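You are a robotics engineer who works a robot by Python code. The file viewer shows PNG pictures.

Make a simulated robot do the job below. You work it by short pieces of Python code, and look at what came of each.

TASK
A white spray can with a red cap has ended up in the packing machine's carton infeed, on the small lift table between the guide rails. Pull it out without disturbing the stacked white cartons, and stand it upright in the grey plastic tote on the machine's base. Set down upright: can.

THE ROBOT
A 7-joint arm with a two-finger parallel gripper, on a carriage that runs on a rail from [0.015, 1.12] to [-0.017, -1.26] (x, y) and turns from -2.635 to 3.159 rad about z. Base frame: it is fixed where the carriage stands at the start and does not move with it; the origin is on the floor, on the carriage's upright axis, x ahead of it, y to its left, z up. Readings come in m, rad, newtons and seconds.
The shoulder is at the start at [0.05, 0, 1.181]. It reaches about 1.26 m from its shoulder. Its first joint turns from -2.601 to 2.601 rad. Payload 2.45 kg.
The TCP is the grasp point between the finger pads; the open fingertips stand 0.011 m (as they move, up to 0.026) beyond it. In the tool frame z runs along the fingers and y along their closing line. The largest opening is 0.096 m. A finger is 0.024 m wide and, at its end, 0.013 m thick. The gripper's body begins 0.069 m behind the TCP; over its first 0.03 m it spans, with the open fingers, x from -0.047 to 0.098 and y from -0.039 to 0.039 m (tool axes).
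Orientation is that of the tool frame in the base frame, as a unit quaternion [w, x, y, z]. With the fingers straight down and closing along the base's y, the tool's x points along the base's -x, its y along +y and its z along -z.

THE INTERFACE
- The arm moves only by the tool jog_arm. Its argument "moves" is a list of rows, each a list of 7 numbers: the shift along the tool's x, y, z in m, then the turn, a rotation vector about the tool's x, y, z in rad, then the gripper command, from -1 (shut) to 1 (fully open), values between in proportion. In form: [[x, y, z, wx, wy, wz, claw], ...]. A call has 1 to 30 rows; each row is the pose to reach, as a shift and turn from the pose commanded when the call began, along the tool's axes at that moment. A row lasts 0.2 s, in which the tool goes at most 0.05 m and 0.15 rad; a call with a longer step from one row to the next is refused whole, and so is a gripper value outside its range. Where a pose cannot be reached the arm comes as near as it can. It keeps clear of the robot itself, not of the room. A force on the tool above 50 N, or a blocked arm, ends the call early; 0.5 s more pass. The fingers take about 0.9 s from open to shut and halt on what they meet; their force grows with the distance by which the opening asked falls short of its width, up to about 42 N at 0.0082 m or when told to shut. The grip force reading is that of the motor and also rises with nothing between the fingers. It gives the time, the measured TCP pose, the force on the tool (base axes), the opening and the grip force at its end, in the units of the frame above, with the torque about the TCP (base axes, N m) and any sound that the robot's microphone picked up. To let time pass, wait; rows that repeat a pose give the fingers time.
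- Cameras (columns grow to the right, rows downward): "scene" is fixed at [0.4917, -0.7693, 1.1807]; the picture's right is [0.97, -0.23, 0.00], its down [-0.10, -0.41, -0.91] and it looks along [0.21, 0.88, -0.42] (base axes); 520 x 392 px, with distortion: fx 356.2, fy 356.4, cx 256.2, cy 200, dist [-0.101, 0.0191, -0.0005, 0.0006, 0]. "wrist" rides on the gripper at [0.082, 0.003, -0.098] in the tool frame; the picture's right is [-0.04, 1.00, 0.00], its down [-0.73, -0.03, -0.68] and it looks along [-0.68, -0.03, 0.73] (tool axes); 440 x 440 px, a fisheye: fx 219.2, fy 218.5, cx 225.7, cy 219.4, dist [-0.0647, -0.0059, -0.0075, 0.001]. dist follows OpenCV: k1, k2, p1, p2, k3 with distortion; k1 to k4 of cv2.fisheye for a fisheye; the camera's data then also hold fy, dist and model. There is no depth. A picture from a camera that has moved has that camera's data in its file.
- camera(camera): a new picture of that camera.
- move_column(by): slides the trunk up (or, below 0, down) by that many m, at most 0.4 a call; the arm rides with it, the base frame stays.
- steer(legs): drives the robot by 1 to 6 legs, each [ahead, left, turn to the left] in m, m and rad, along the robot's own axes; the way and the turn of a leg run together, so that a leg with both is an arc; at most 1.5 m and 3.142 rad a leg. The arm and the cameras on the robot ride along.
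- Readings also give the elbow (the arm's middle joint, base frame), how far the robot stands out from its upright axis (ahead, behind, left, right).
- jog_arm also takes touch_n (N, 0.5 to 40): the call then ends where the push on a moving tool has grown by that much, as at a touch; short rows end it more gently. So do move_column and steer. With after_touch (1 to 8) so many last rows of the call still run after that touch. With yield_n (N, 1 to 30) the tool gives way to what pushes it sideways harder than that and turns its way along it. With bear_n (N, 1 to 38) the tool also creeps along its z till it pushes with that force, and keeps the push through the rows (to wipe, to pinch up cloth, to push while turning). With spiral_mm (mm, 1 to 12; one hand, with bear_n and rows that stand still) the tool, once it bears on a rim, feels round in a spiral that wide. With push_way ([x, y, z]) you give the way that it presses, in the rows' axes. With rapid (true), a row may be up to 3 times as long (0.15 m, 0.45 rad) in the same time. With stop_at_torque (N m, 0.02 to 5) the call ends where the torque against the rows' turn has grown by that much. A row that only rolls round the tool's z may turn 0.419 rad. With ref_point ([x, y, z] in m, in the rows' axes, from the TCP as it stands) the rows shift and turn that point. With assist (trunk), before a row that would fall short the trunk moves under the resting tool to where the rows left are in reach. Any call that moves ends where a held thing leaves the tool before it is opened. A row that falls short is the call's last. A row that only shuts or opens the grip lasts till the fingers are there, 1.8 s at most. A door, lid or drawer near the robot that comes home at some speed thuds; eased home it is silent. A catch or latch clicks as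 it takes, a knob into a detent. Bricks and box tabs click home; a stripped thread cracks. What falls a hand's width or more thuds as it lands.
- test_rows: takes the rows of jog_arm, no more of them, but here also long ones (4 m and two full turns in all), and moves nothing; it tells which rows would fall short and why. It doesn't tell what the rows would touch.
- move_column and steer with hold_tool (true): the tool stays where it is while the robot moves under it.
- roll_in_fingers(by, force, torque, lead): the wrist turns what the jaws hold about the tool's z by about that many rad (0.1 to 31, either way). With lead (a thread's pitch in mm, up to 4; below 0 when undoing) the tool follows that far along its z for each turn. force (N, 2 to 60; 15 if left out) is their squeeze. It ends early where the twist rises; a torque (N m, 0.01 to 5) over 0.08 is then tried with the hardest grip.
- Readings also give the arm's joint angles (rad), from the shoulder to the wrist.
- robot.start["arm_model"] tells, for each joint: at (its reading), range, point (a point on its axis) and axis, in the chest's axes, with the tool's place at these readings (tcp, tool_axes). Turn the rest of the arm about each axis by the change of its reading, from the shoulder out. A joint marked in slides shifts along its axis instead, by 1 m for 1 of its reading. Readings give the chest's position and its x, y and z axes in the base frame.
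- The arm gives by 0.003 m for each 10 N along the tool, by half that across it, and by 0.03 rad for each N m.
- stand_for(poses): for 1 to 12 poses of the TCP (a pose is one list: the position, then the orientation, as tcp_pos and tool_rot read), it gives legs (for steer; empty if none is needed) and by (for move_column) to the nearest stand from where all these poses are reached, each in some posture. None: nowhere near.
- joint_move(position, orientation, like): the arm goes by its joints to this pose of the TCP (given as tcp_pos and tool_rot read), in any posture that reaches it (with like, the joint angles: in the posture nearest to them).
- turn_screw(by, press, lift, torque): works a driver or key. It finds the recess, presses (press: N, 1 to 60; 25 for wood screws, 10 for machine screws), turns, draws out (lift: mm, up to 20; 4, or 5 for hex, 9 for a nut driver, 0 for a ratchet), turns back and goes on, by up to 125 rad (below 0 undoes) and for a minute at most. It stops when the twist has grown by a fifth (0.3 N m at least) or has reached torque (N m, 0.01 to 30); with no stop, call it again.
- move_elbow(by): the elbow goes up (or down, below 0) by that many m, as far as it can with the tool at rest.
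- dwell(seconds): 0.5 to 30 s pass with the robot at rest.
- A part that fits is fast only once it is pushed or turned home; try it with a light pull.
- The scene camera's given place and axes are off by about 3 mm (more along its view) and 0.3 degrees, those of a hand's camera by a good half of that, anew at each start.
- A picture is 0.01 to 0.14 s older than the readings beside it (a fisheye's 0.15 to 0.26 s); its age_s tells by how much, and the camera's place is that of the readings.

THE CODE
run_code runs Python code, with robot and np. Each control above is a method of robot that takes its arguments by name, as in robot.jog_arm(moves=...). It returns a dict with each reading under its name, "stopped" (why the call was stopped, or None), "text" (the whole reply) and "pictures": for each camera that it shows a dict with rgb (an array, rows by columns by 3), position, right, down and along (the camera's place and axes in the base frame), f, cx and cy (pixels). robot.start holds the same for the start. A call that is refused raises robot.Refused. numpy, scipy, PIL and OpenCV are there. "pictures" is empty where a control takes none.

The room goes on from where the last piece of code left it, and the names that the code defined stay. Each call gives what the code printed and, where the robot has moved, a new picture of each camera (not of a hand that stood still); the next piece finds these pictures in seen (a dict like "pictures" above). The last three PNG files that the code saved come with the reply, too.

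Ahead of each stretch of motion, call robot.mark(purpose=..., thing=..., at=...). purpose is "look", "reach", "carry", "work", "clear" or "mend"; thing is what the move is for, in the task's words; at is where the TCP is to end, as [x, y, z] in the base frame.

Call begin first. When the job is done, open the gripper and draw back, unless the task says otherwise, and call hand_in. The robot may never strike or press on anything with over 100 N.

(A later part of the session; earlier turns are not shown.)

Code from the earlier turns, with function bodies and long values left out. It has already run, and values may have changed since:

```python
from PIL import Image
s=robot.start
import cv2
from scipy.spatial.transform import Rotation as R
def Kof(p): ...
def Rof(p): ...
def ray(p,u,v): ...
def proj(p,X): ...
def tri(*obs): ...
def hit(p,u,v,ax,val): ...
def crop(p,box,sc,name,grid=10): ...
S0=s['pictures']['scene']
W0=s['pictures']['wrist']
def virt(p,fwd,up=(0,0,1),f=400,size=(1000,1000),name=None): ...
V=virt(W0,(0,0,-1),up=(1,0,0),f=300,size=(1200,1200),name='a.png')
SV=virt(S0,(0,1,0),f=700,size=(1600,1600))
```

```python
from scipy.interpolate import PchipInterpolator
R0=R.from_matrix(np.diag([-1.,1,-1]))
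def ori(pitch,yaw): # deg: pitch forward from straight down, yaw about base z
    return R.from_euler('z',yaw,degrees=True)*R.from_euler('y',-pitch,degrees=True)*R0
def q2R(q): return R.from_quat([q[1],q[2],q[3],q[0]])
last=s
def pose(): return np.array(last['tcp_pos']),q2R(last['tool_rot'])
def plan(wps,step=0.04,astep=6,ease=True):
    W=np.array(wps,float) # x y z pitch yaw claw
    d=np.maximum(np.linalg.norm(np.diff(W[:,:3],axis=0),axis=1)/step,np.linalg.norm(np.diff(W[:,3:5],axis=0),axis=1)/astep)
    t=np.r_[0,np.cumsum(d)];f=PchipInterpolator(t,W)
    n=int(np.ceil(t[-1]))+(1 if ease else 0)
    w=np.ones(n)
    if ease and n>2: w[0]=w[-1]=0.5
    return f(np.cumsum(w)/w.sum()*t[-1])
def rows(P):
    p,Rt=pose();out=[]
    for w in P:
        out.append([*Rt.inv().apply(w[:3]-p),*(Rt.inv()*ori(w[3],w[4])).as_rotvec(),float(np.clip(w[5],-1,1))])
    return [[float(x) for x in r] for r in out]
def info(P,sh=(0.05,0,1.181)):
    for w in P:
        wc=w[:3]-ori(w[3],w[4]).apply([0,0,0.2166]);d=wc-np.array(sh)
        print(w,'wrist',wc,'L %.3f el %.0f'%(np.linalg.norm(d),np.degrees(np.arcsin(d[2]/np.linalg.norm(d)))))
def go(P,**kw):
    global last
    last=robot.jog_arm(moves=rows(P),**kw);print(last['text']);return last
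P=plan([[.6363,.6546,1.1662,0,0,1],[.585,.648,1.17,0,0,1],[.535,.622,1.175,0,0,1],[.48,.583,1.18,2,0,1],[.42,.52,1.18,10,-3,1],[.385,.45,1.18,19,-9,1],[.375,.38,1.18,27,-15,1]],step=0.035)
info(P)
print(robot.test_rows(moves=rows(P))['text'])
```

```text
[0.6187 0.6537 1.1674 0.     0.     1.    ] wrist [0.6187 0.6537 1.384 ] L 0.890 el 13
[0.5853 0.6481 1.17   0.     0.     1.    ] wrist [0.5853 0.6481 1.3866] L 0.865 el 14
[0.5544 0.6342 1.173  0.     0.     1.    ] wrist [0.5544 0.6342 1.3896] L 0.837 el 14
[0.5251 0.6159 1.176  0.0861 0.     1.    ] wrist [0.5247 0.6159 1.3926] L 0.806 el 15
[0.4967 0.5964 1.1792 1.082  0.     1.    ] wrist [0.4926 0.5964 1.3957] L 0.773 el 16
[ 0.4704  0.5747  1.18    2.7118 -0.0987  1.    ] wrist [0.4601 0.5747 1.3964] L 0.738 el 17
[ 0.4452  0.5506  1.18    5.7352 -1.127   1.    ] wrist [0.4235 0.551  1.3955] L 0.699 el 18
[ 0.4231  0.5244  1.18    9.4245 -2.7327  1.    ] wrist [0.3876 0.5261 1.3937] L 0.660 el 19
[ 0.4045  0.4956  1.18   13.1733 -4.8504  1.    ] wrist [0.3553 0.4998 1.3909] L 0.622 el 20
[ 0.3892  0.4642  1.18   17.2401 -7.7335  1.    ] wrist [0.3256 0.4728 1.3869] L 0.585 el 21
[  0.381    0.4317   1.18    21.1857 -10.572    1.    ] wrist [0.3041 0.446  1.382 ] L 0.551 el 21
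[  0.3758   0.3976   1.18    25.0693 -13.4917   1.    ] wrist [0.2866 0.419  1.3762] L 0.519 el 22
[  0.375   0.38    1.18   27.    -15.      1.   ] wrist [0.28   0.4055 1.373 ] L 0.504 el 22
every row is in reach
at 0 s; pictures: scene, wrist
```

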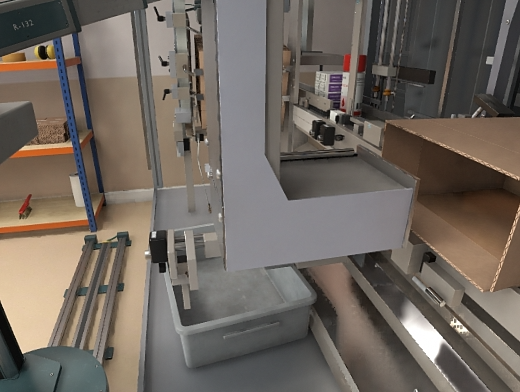

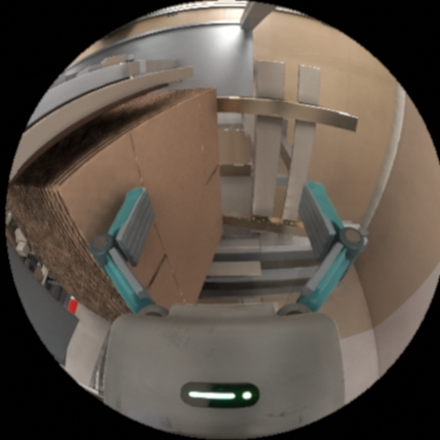

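```python
robot.mark(purpose='reach',thing='white spray can with a red cap',at=[.375,.38,1.18])
r=go(P)
```

```text
clock: 3.1
tcp_pos: [0.3793, 0.3778, 1.1803]
tool_rot: [0.232, 0.124, 0.964, -0.028]
force: [0.0, -0.4, -0.5]
moment: [-0.02, -0.03, -0.04]
finger_gap: 0.0958
finger_force: 0.1
joint angles: [-1.047, 1.963, 0.026, 0.017, -0.464, -1.799, 1.157]
elbow: [0.2348, 0.3232, 1.3341]
joints allow a turn about the tool's z of: [1.745, -4.014]
trunk travel left (down, up): [-0.686, 0.024]
robot x, y, heading: [-0.0006, 0.0048, -0.003]
stands out: [0.409, 0.219, 1.331, 1.471]
chest position: [0.0014, -0.0005, 1.181]
chest axes: [[1.0, 0.0, -0.0001], [0.0, 1.0, 0.0], [0.0001, 0.0, 1.0]]
at 3 s; pictures: scene, wrist
```

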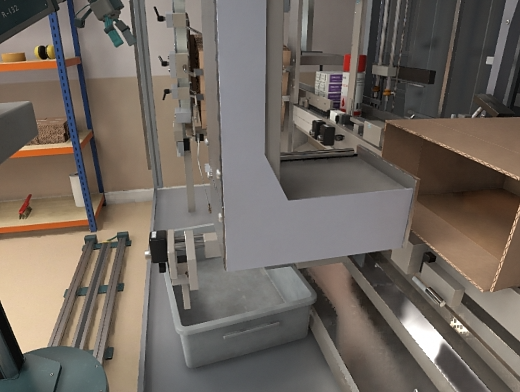

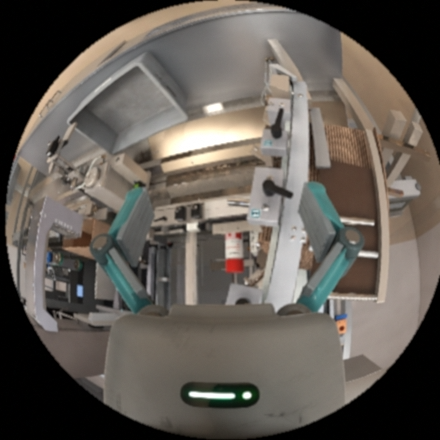

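```python
def snap(cam,n=4):
    ps=[robot.camera(camera=cam) for i in range(n)]
    p=dict(ps[-1]['pictures'][cam]);p['rgb']=np.mean([q['pictures'][cam]['rgb'] for q in ps],axis=0).round().astype(np.uint8)
    return p,ps[-1]
W1,rr=snap('wrist');print(rr['text']);print(W1['position'],seen['wrist']['position'])
S1,_=snap('scene')
A1=virt(W1,(1,0,0),f=600,size=(1400,1400),name='a.png')
B1=virt(W1,(1,-0.3,-0.15),f=1400,size=(1200,1000),name='b.png')
C1=virt(W1,(0.5,-0.6,-0.6),f=800,size=(1200,1200),name='c.png')
```

```text
taken
[0.2669 0.411  1.2308] [0.2669 0.411  1.2308]
at 3 s; pictures: a.png, b.png, c.png
```

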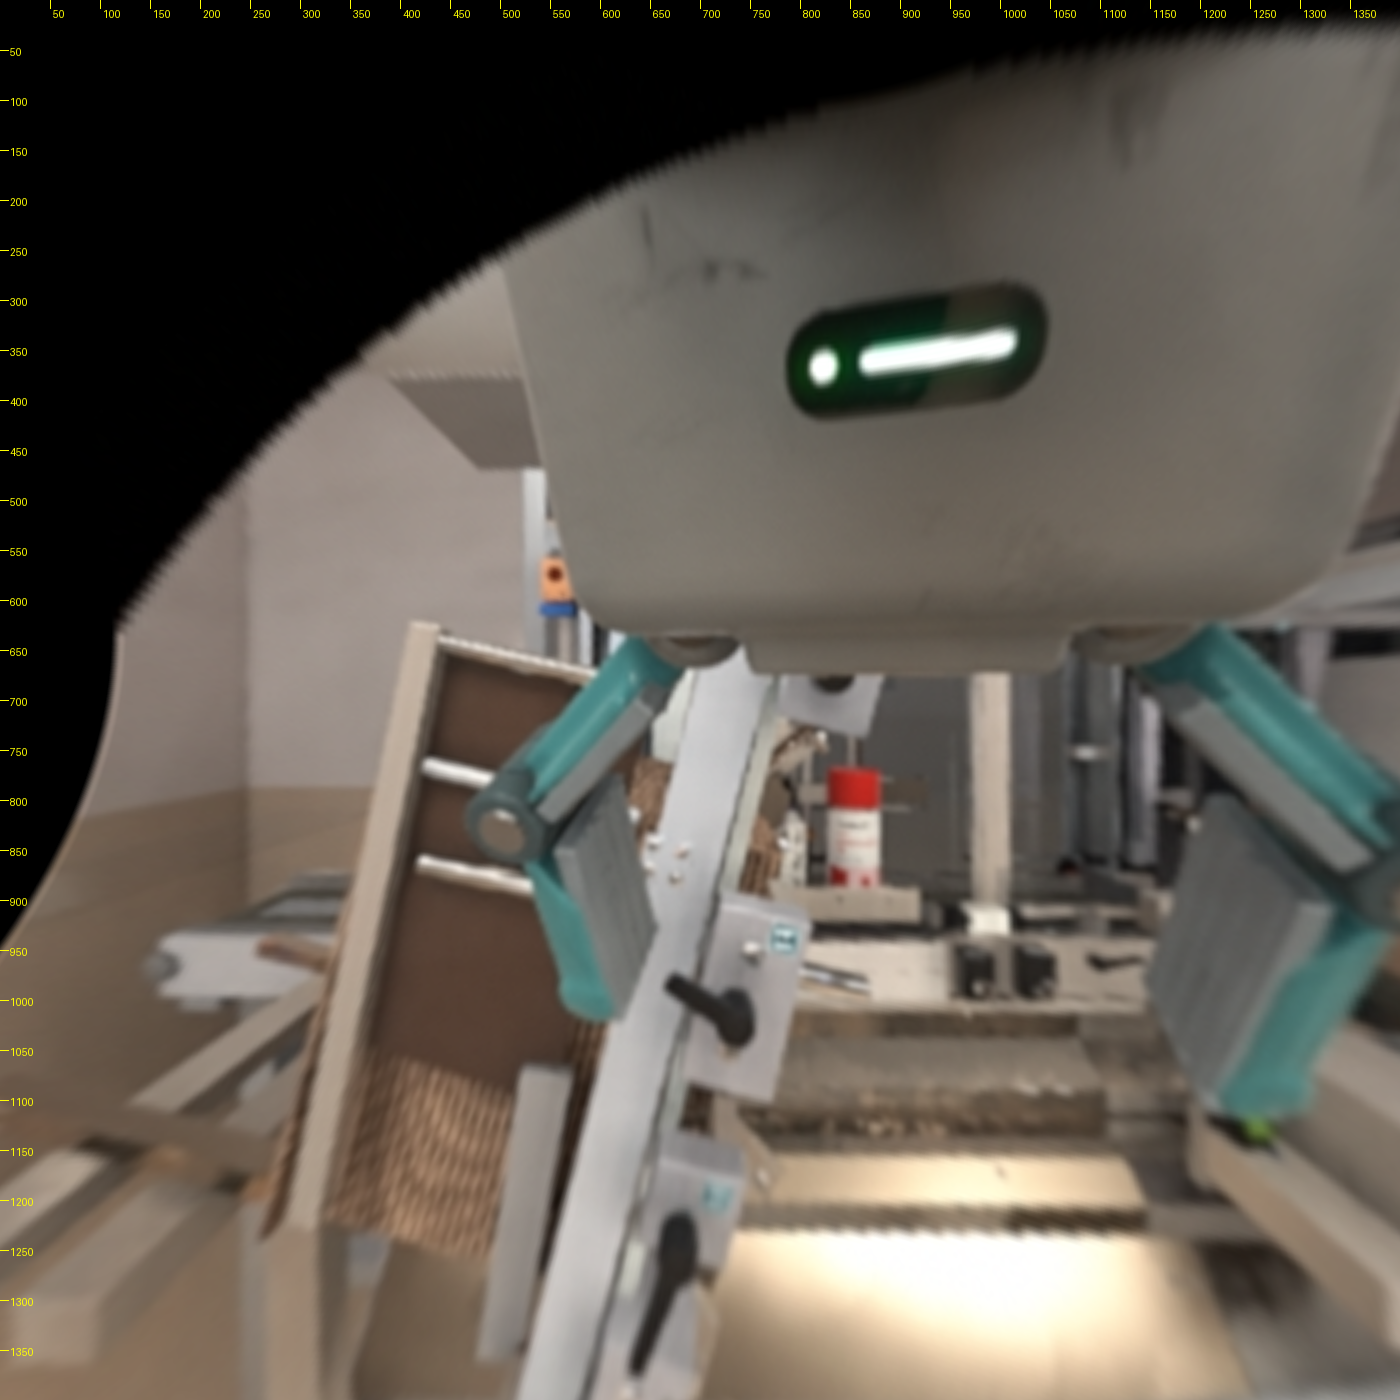

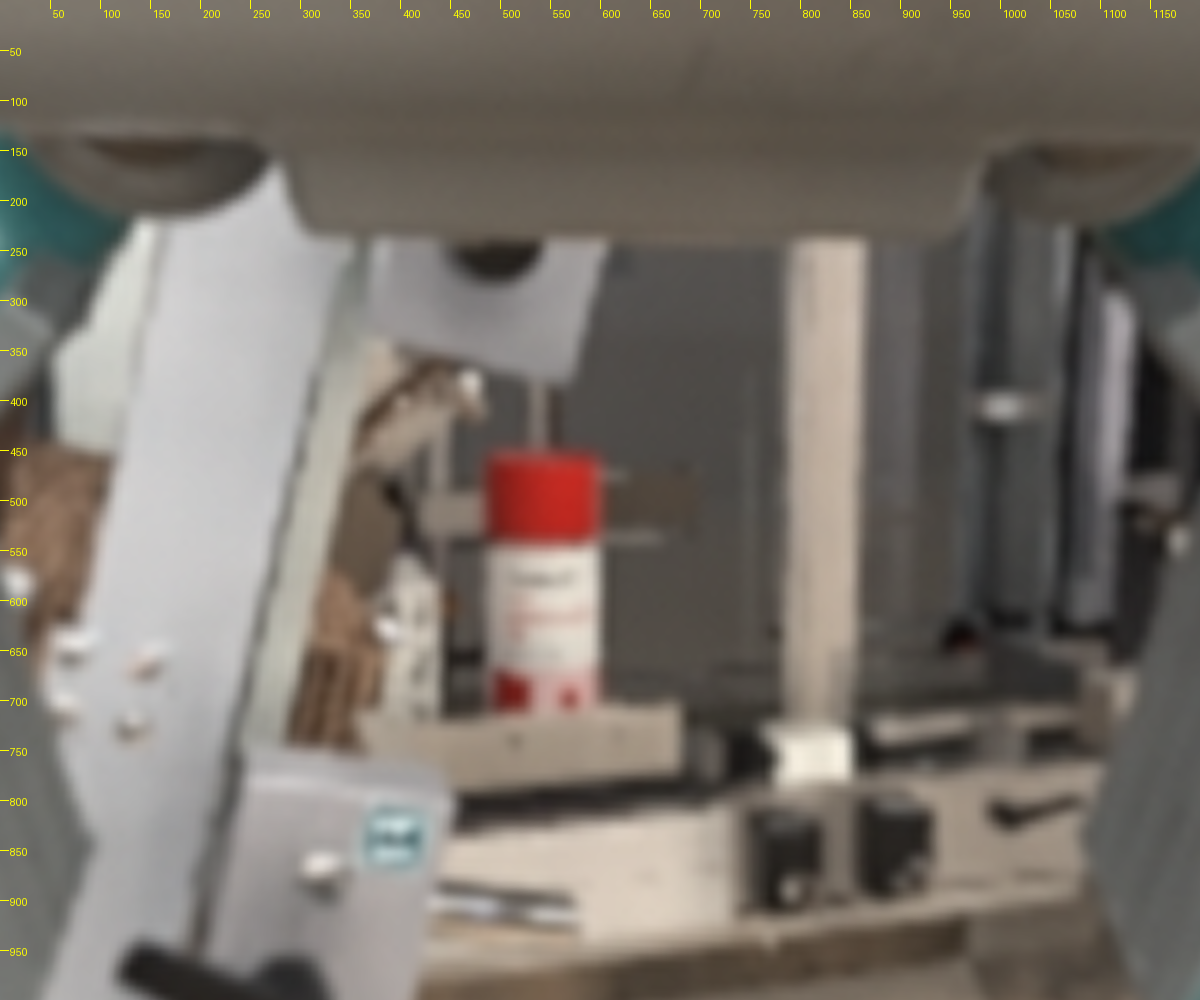

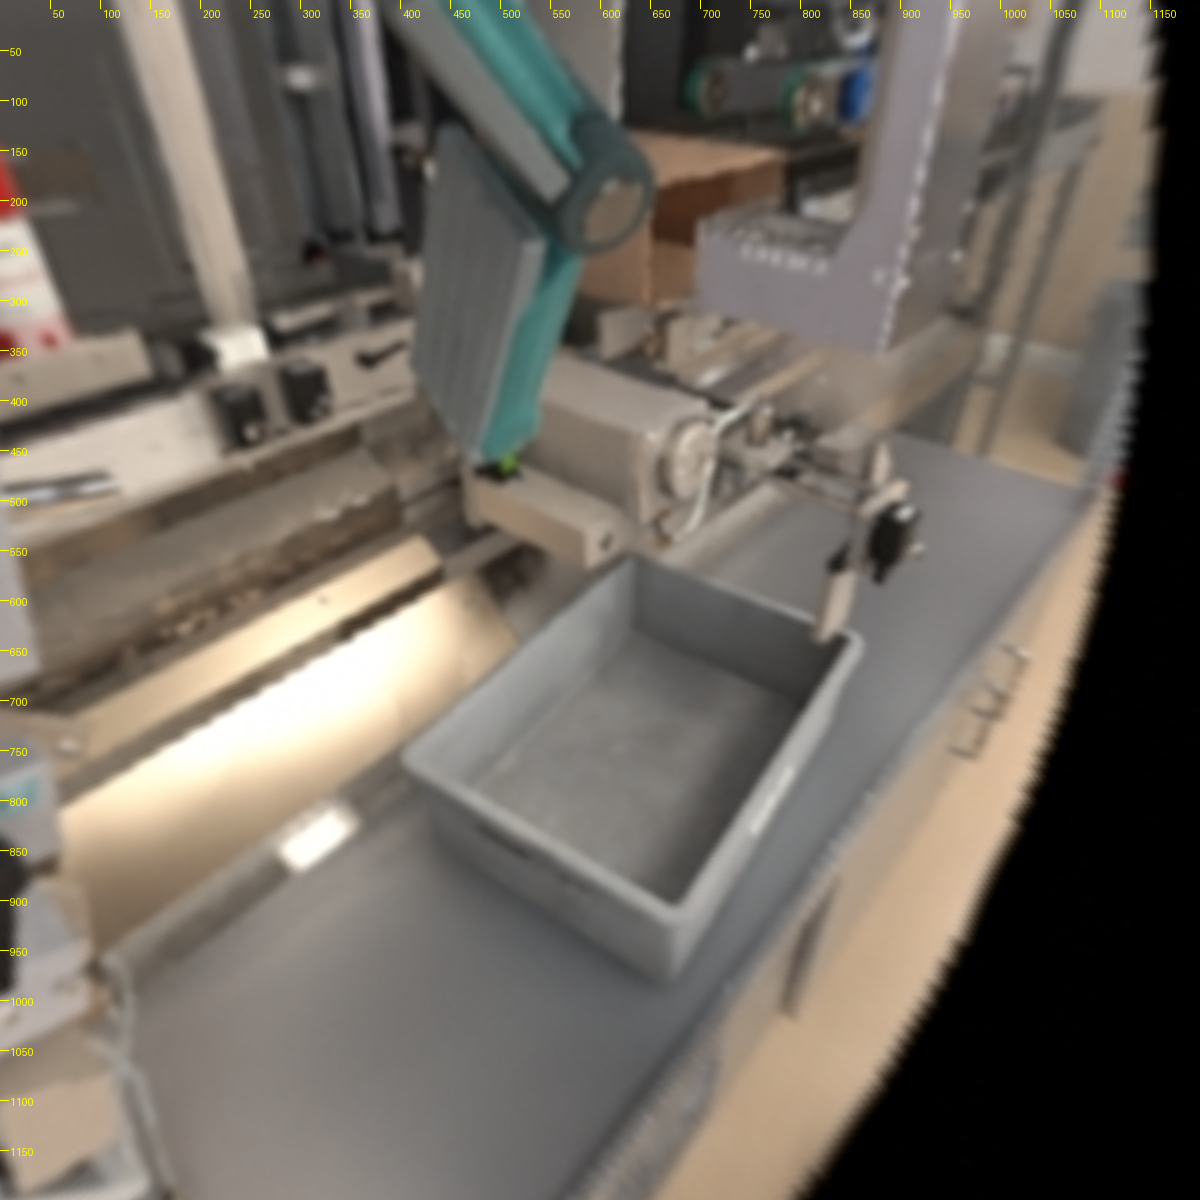

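```python
def T(n,*o): 
    X,e=tri(*o);print(n,X,np.round(e,4));return X
T('cap mid',(S1,354.2,62.3),(B1,543,497))
T('cap top',(S1,354.7,53.8),(B1,543,458))
T('rail end top',(S1,330,100.5),(B1,680,707))
T('rail end bot',(S1,329.3,111.5),(B1,680,778))
T('post',(S1,350.5,112),(B1,820,722))
T('lever mid hub',(S1,163,63),(A1,736,1026))
T('lever top hub',(S1,160,18),(A1,832,668))
T('clamp top low corner',(S1,166.5,27),(A1,868,735))
T('tote near-left rim',(S1,177,329),(C1,862,642))
T('tote near-right rim',(S1,316,296),(C1,634,553))
T('tote inner near-left',(S1,182,325),(C1,848,640))
T('black counter',(S1,157,247),(C1,893,533))
T('hanging tab bottom',(S1,187,308),(C1,823,640))
T('tray far corner',(S1,357,144),(C1,698,222))
for z in (0.67,0.68,0.69):
    print(z,[hit(C1,u,v,2,z) for u,v in [(402,762),(682,925),(862,642),(634,553)]],[hit(S1,u,v,2,z) for u,v in [(213,223),(175,229),(177,329),(316,296),(294,264)]])
D1=virt(W1,(0.5,-0.8,0.1),f=700,size=(1200,1200),name='c.png')
crop(S1,(40,0,200,110),7,'a.png')
```

```text
cap mid [1.0175 0.219  1.1188] [0.0024 0.0024]
cap top [1.0166 0.2191 1.1416] [0.0017 0.0017]
rail end top [0.9274 0.1693 1.0192] [0.0024 0.0024]
rail end bot [0.9269 0.1696 0.9849] [0.0012 0.0012]
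post [0.9465 0.0807 1.0006] [0.0005 0.0005]
lever mid hub [0.4787 0.3981 1.1133] [0.0022 0.0022]
lever top hub [0.4799 0.3643 1.2392] [0.0029 0.0029]
clamp top low corner [0.4964 0.3467 1.2145] [0.0029 0.0029]
tote near-left rim [ 0.4624 -0.2553  0.6848] [0.002 0.002]
tote near-right rim [ 0.7478 -0.23    0.6877] [0.0001 0.0001]
tote inner near-left [ 0.4735 -0.2475  0.686 ] [0.0033 0.0033]
black counter [ 0.447  -0.2159  0.8452] [0.0037 0.0037]
hanging tab bottom [ 0.4871 -0.2157  0.6985] [0.0044 0.0044]
tray far corner [ 0.7478 -0.321   1.0407] [0.0014 0.0014]
0.67 [array([0.7177, 0.1517, 0.67  ]), array([0.4298, 0.1192, 0.67  ]), array([ 0.4699, -0.2734,  0.67  ]), array([ 0.7632, -0.2508,  0.67  ])] [array([0.5813, 0.1701, 0.67  ]), array([0.4687, 0.1588, 0.67  ]), array([ 0.4595, -0.2406,  0.67  ]), array([ 0.7571, -0.2105,  0.67  ]), array([ 0.7491, -0.0856,  0.67  ])]
0.68 [array([0.7097, 0.1563, 0.68  ]), array([0.4269, 0.1244, 0.68  ]), array([ 0.4663, -0.2612,  0.68  ]), array([ 0.7544, -0.239 ,  0.68  ])] [array([0.5796, 0.1517, 0.68  ]), array([0.4692, 0.1407, 0.68  ]), array([ 0.4602, -0.2509,  0.68  ]), array([ 0.7519, -0.2215,  0.68  ]), array([ 0.7441, -0.0989,  0.68  ])]
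0.69 [array([0.7016, 0.1609, 0.69  ]), array([0.424 , 0.1296, 0.69  ]), array([ 0.4627, -0.249 ,  0.69  ]), array([ 0.7455, -0.2272,  0.69  ])] [array([0.5778, 0.1333, 0.69  ]), array([0.4696, 0.1225, 0.69  ]), array([ 0.4608, -0.2613,  0.69  ]), array([ 0.7467, -0.2324,  0.69  ]), array([ 0.739 , -0.1123,  0.69  ])]
at 3 s; pictures: c.png, a.png
```

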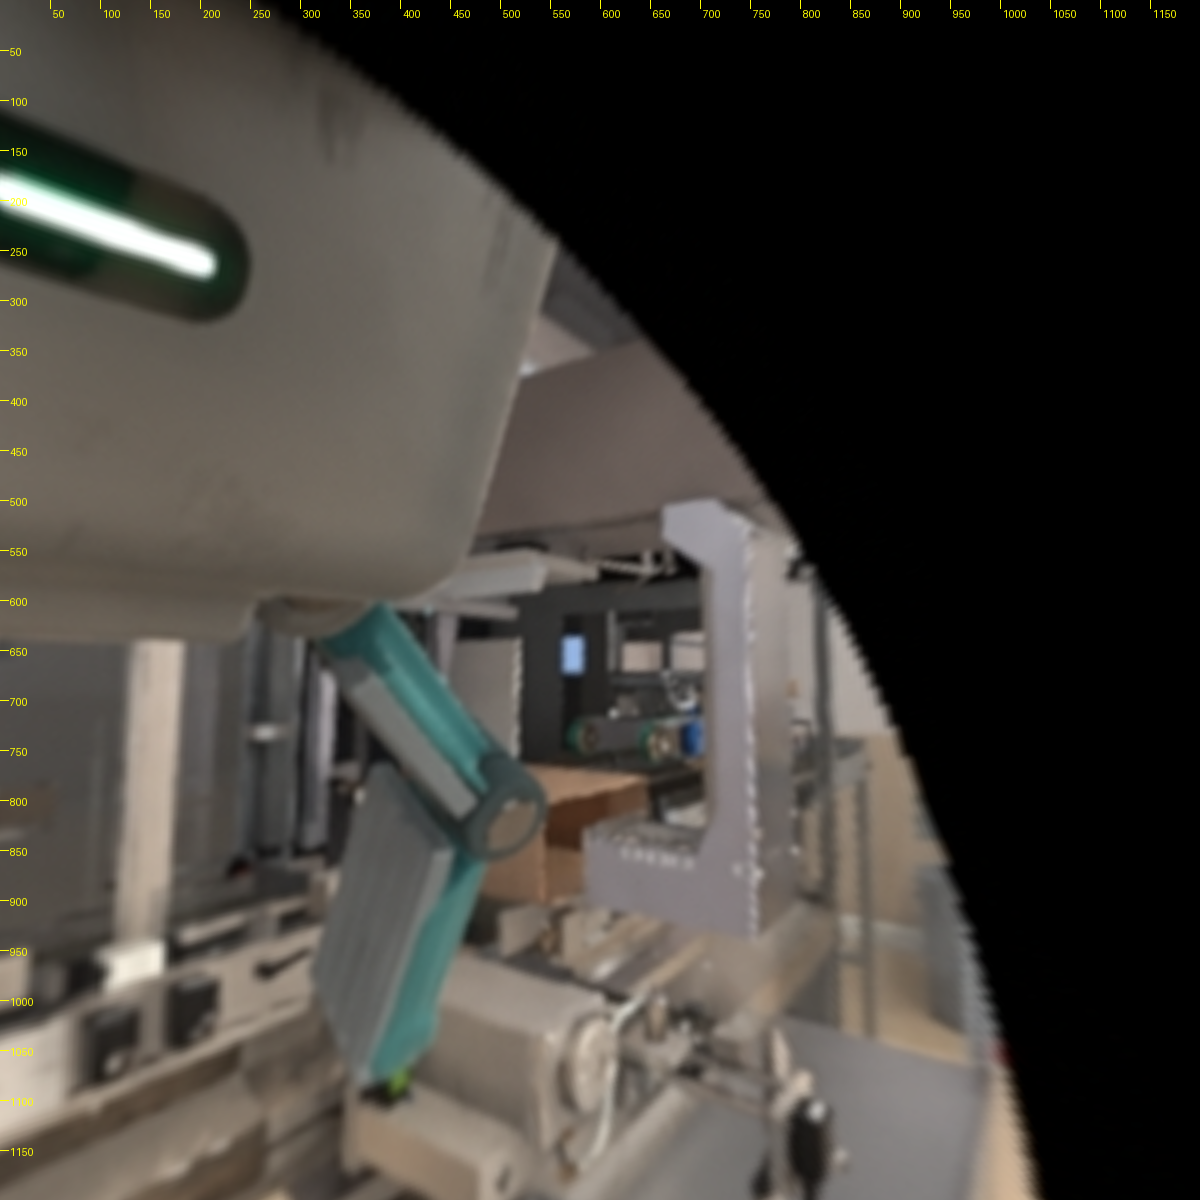

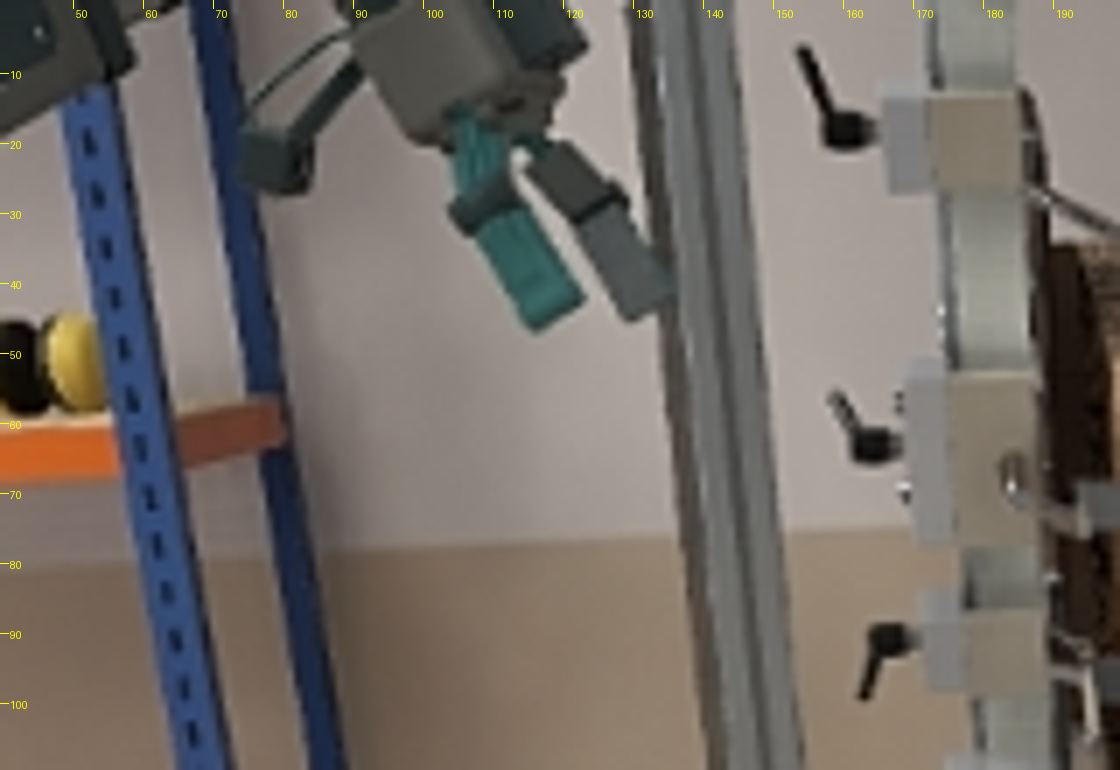

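```python
robot.mark(purpose='reach',thing='white spray can with a red cap',at=[.377,.188,1.18])
last=robot.steer(legs=[[0,-0.19,0]]);print(last['text'])
W2,_=snap('wrist')
A2=virt(W2,(1,0,0),f=600,size=(1400,1400),name='a.png')
B2=virt(W2,(1,0,-0.15),f=1400,size=(1200,1000),name='b.png')
C2=virt(W2,(0.5,-0.4,-0.9),f=800,size=(1200,1200),name='c.png')
```

```text
clock: 5.2
tcp_pos: [0.3763, 0.1887, 1.1801]
tool_rot: [0.232, 0.125, 0.964, -0.029]
force: [-0.6, -0.1, -0.6]
moment: [0.03, 0.03, -0.03]
finger_gap: 0.0958
finger_force: 0.1
joint angles: [-1.047, 1.963, 0.026, 0.017, -0.466, -1.799, 1.157]
elbow: [0.2332, 0.1291, 1.3316]
trunk travel left (down, up): [-0.686, 0.024]
robot x, y, heading: [-0.0013, -0.189, -0.005]
stands out: [0.409, 0.219, 1.521, 1.281]
chest position: [-0.0035, -0.1893, 1.1808]
chest axes: [[1.0, -0.0021, -0.0001], [0.0021, 1.0, -0.0002], [0.0001, 0.0002, 1.0]]
at 5 s; pictures: scene, wrist, a.png, b.png, c.png
```

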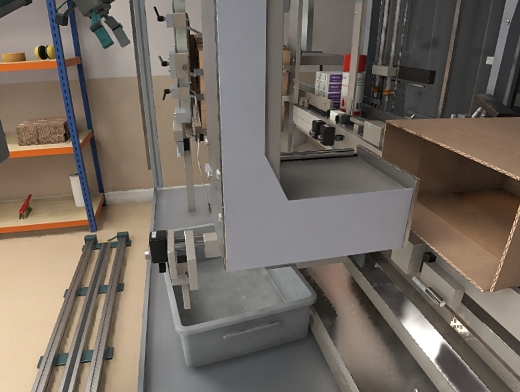

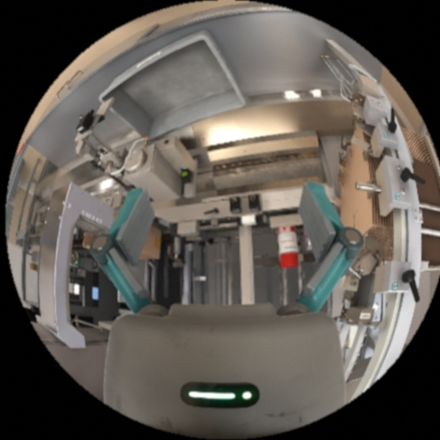

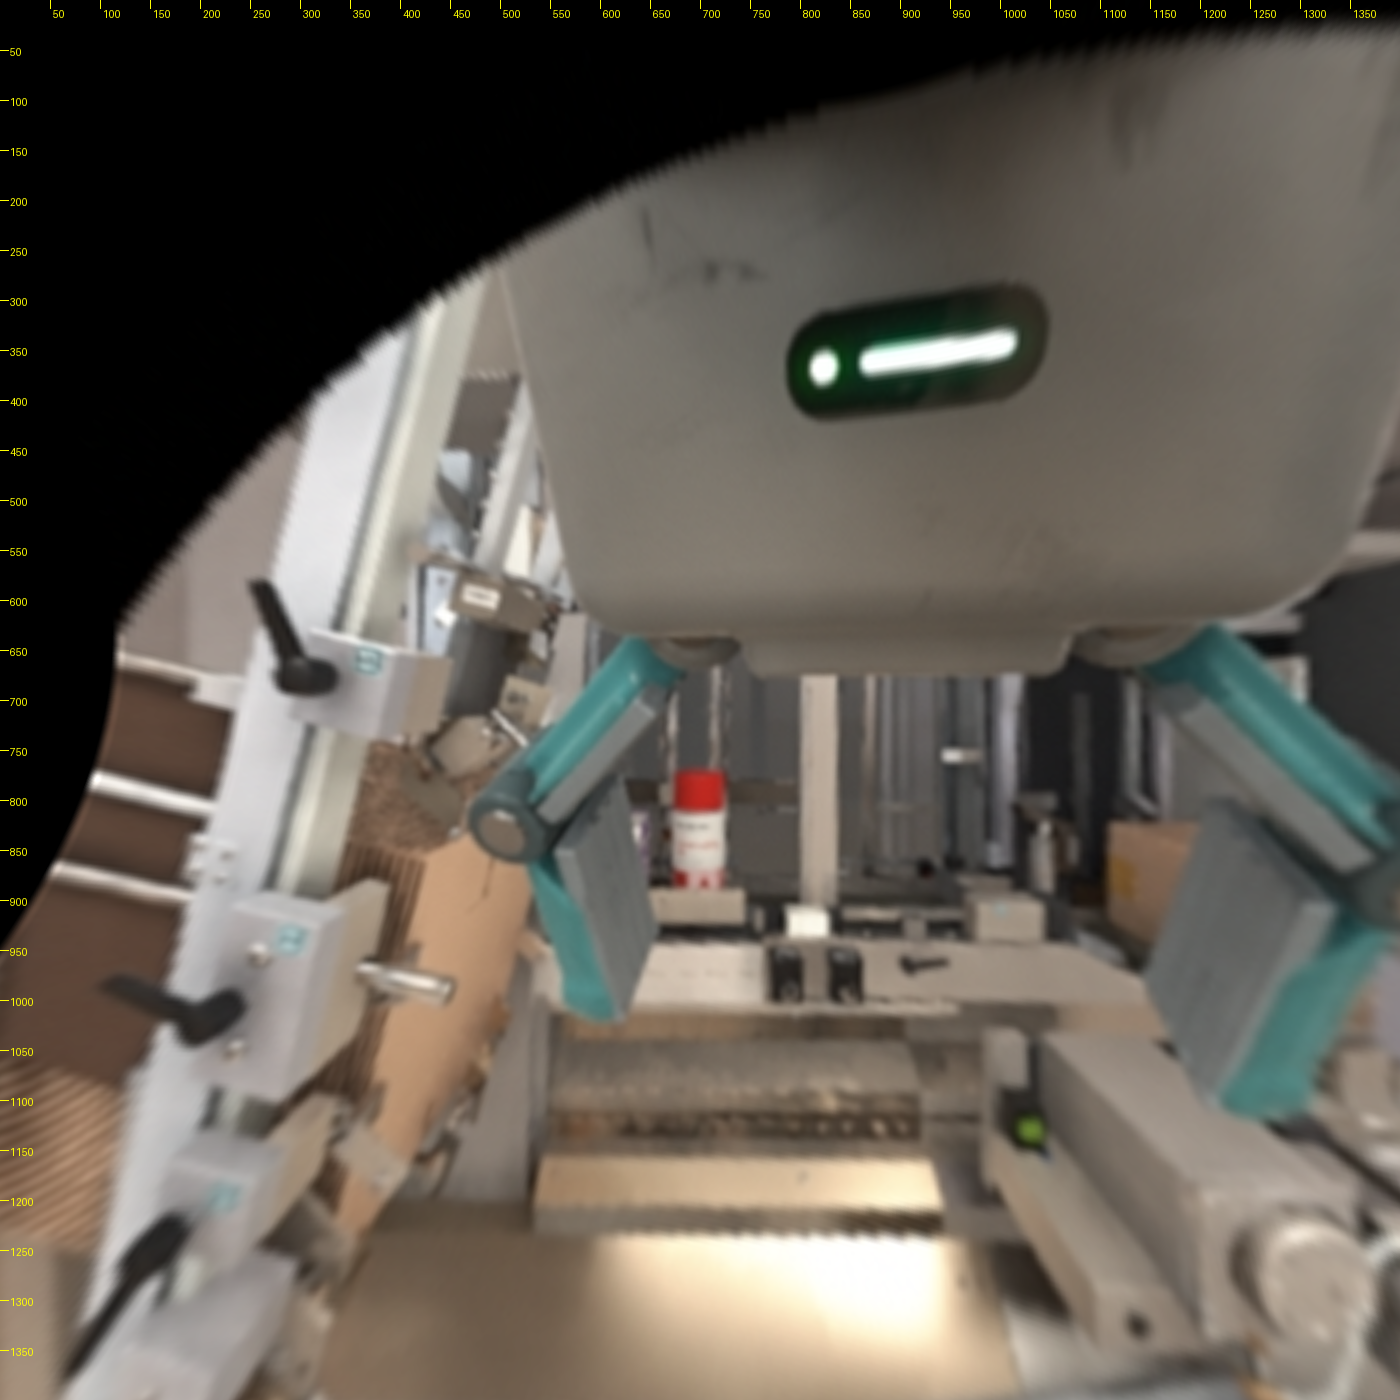

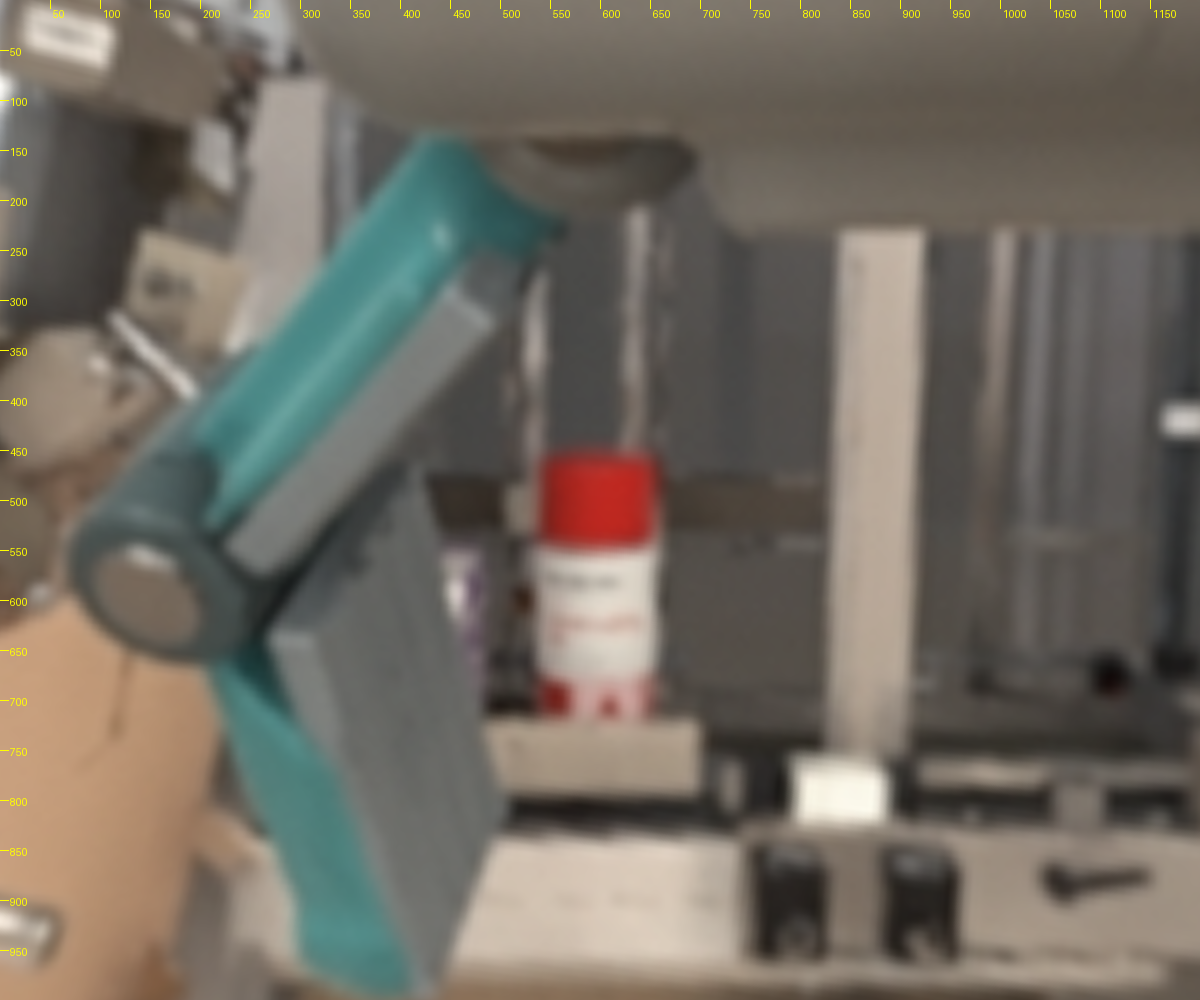

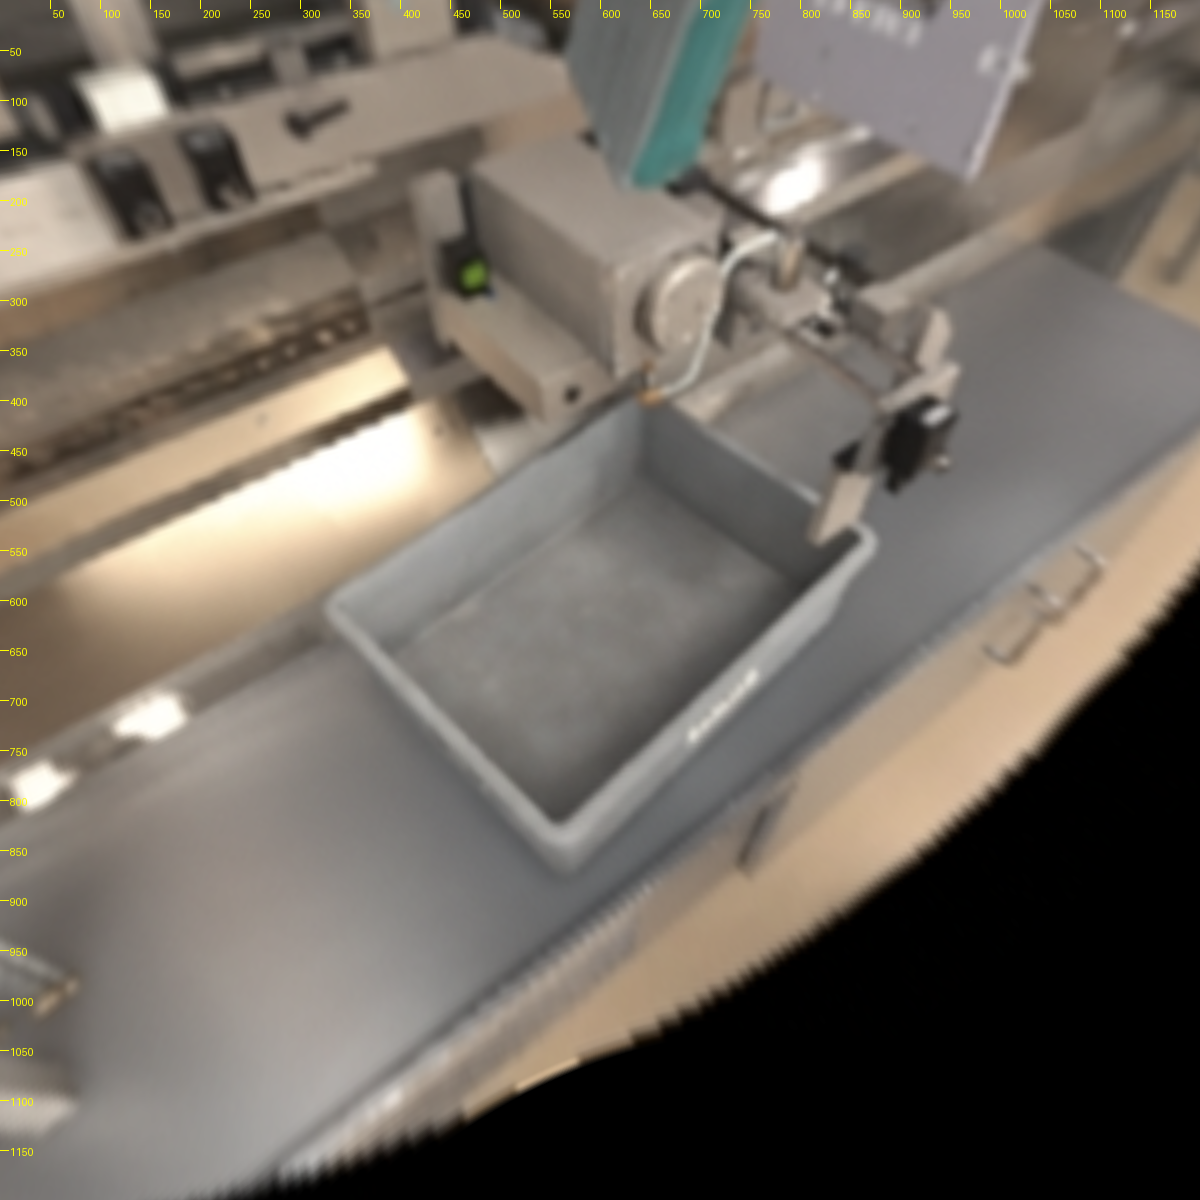

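```python
p,_=pose()
P=plan([[*p,27,-15,1],[.5,.192,1.15,45,-8,1],[.62,.202,1.125,57,-2,1],[.87,.22,1.10,60,0,1]],step=0.042)
t=robot.test_rows(moves=rows(P))['text'];print(t)
assert 'every row' in t
robot.mark(purpose='reach',thing='white spray can with a red cap',at=[.87,.22,1.10])
go(P)
W3,_=snap('wrist')
A3=virt(W3,(1,0,0),f=700,size=(1400,1400),name='a.png')
B3=virt(W3,(1,0,0),f=1600,size=(1400,1400),name='b.png')
```

```text
every row is in reach
clock: 8.4
tcp_pos: [0.8699, 0.2195, 1.098]
tool_rot: [0.498, 0.002, 0.867, 0.0]
force: [0.4, 0.2, -0.3]
moment: [0.01, 0.03, 0.02]
finger_gap: 0.0958
finger_force: 0.0
joint angles: [-0.576, 1.607, 0.154, 0.145, -0.726, -0.787, 0.878]
elbow: [0.5979, 0.1666, 1.2023]
joints allow a turn about the tool's z of: [2.094, -3.84]
trunk travel left (down, up): [-0.686, 0.024]
robot x, y, heading: [-0.0013, -0.1894, -0.005]
stands out: [0.888, 0.219, 1.522, 1.281]
chest position: [-0.0027, -0.1899, 1.1809]
chest axes: [[1.0, -0.0021, 0.0], [0.0021, 1.0, 0.0], [0.0, 0.0, 1.0]]
at 8 s; pictures: scene, wrist, a.png, b.png
```

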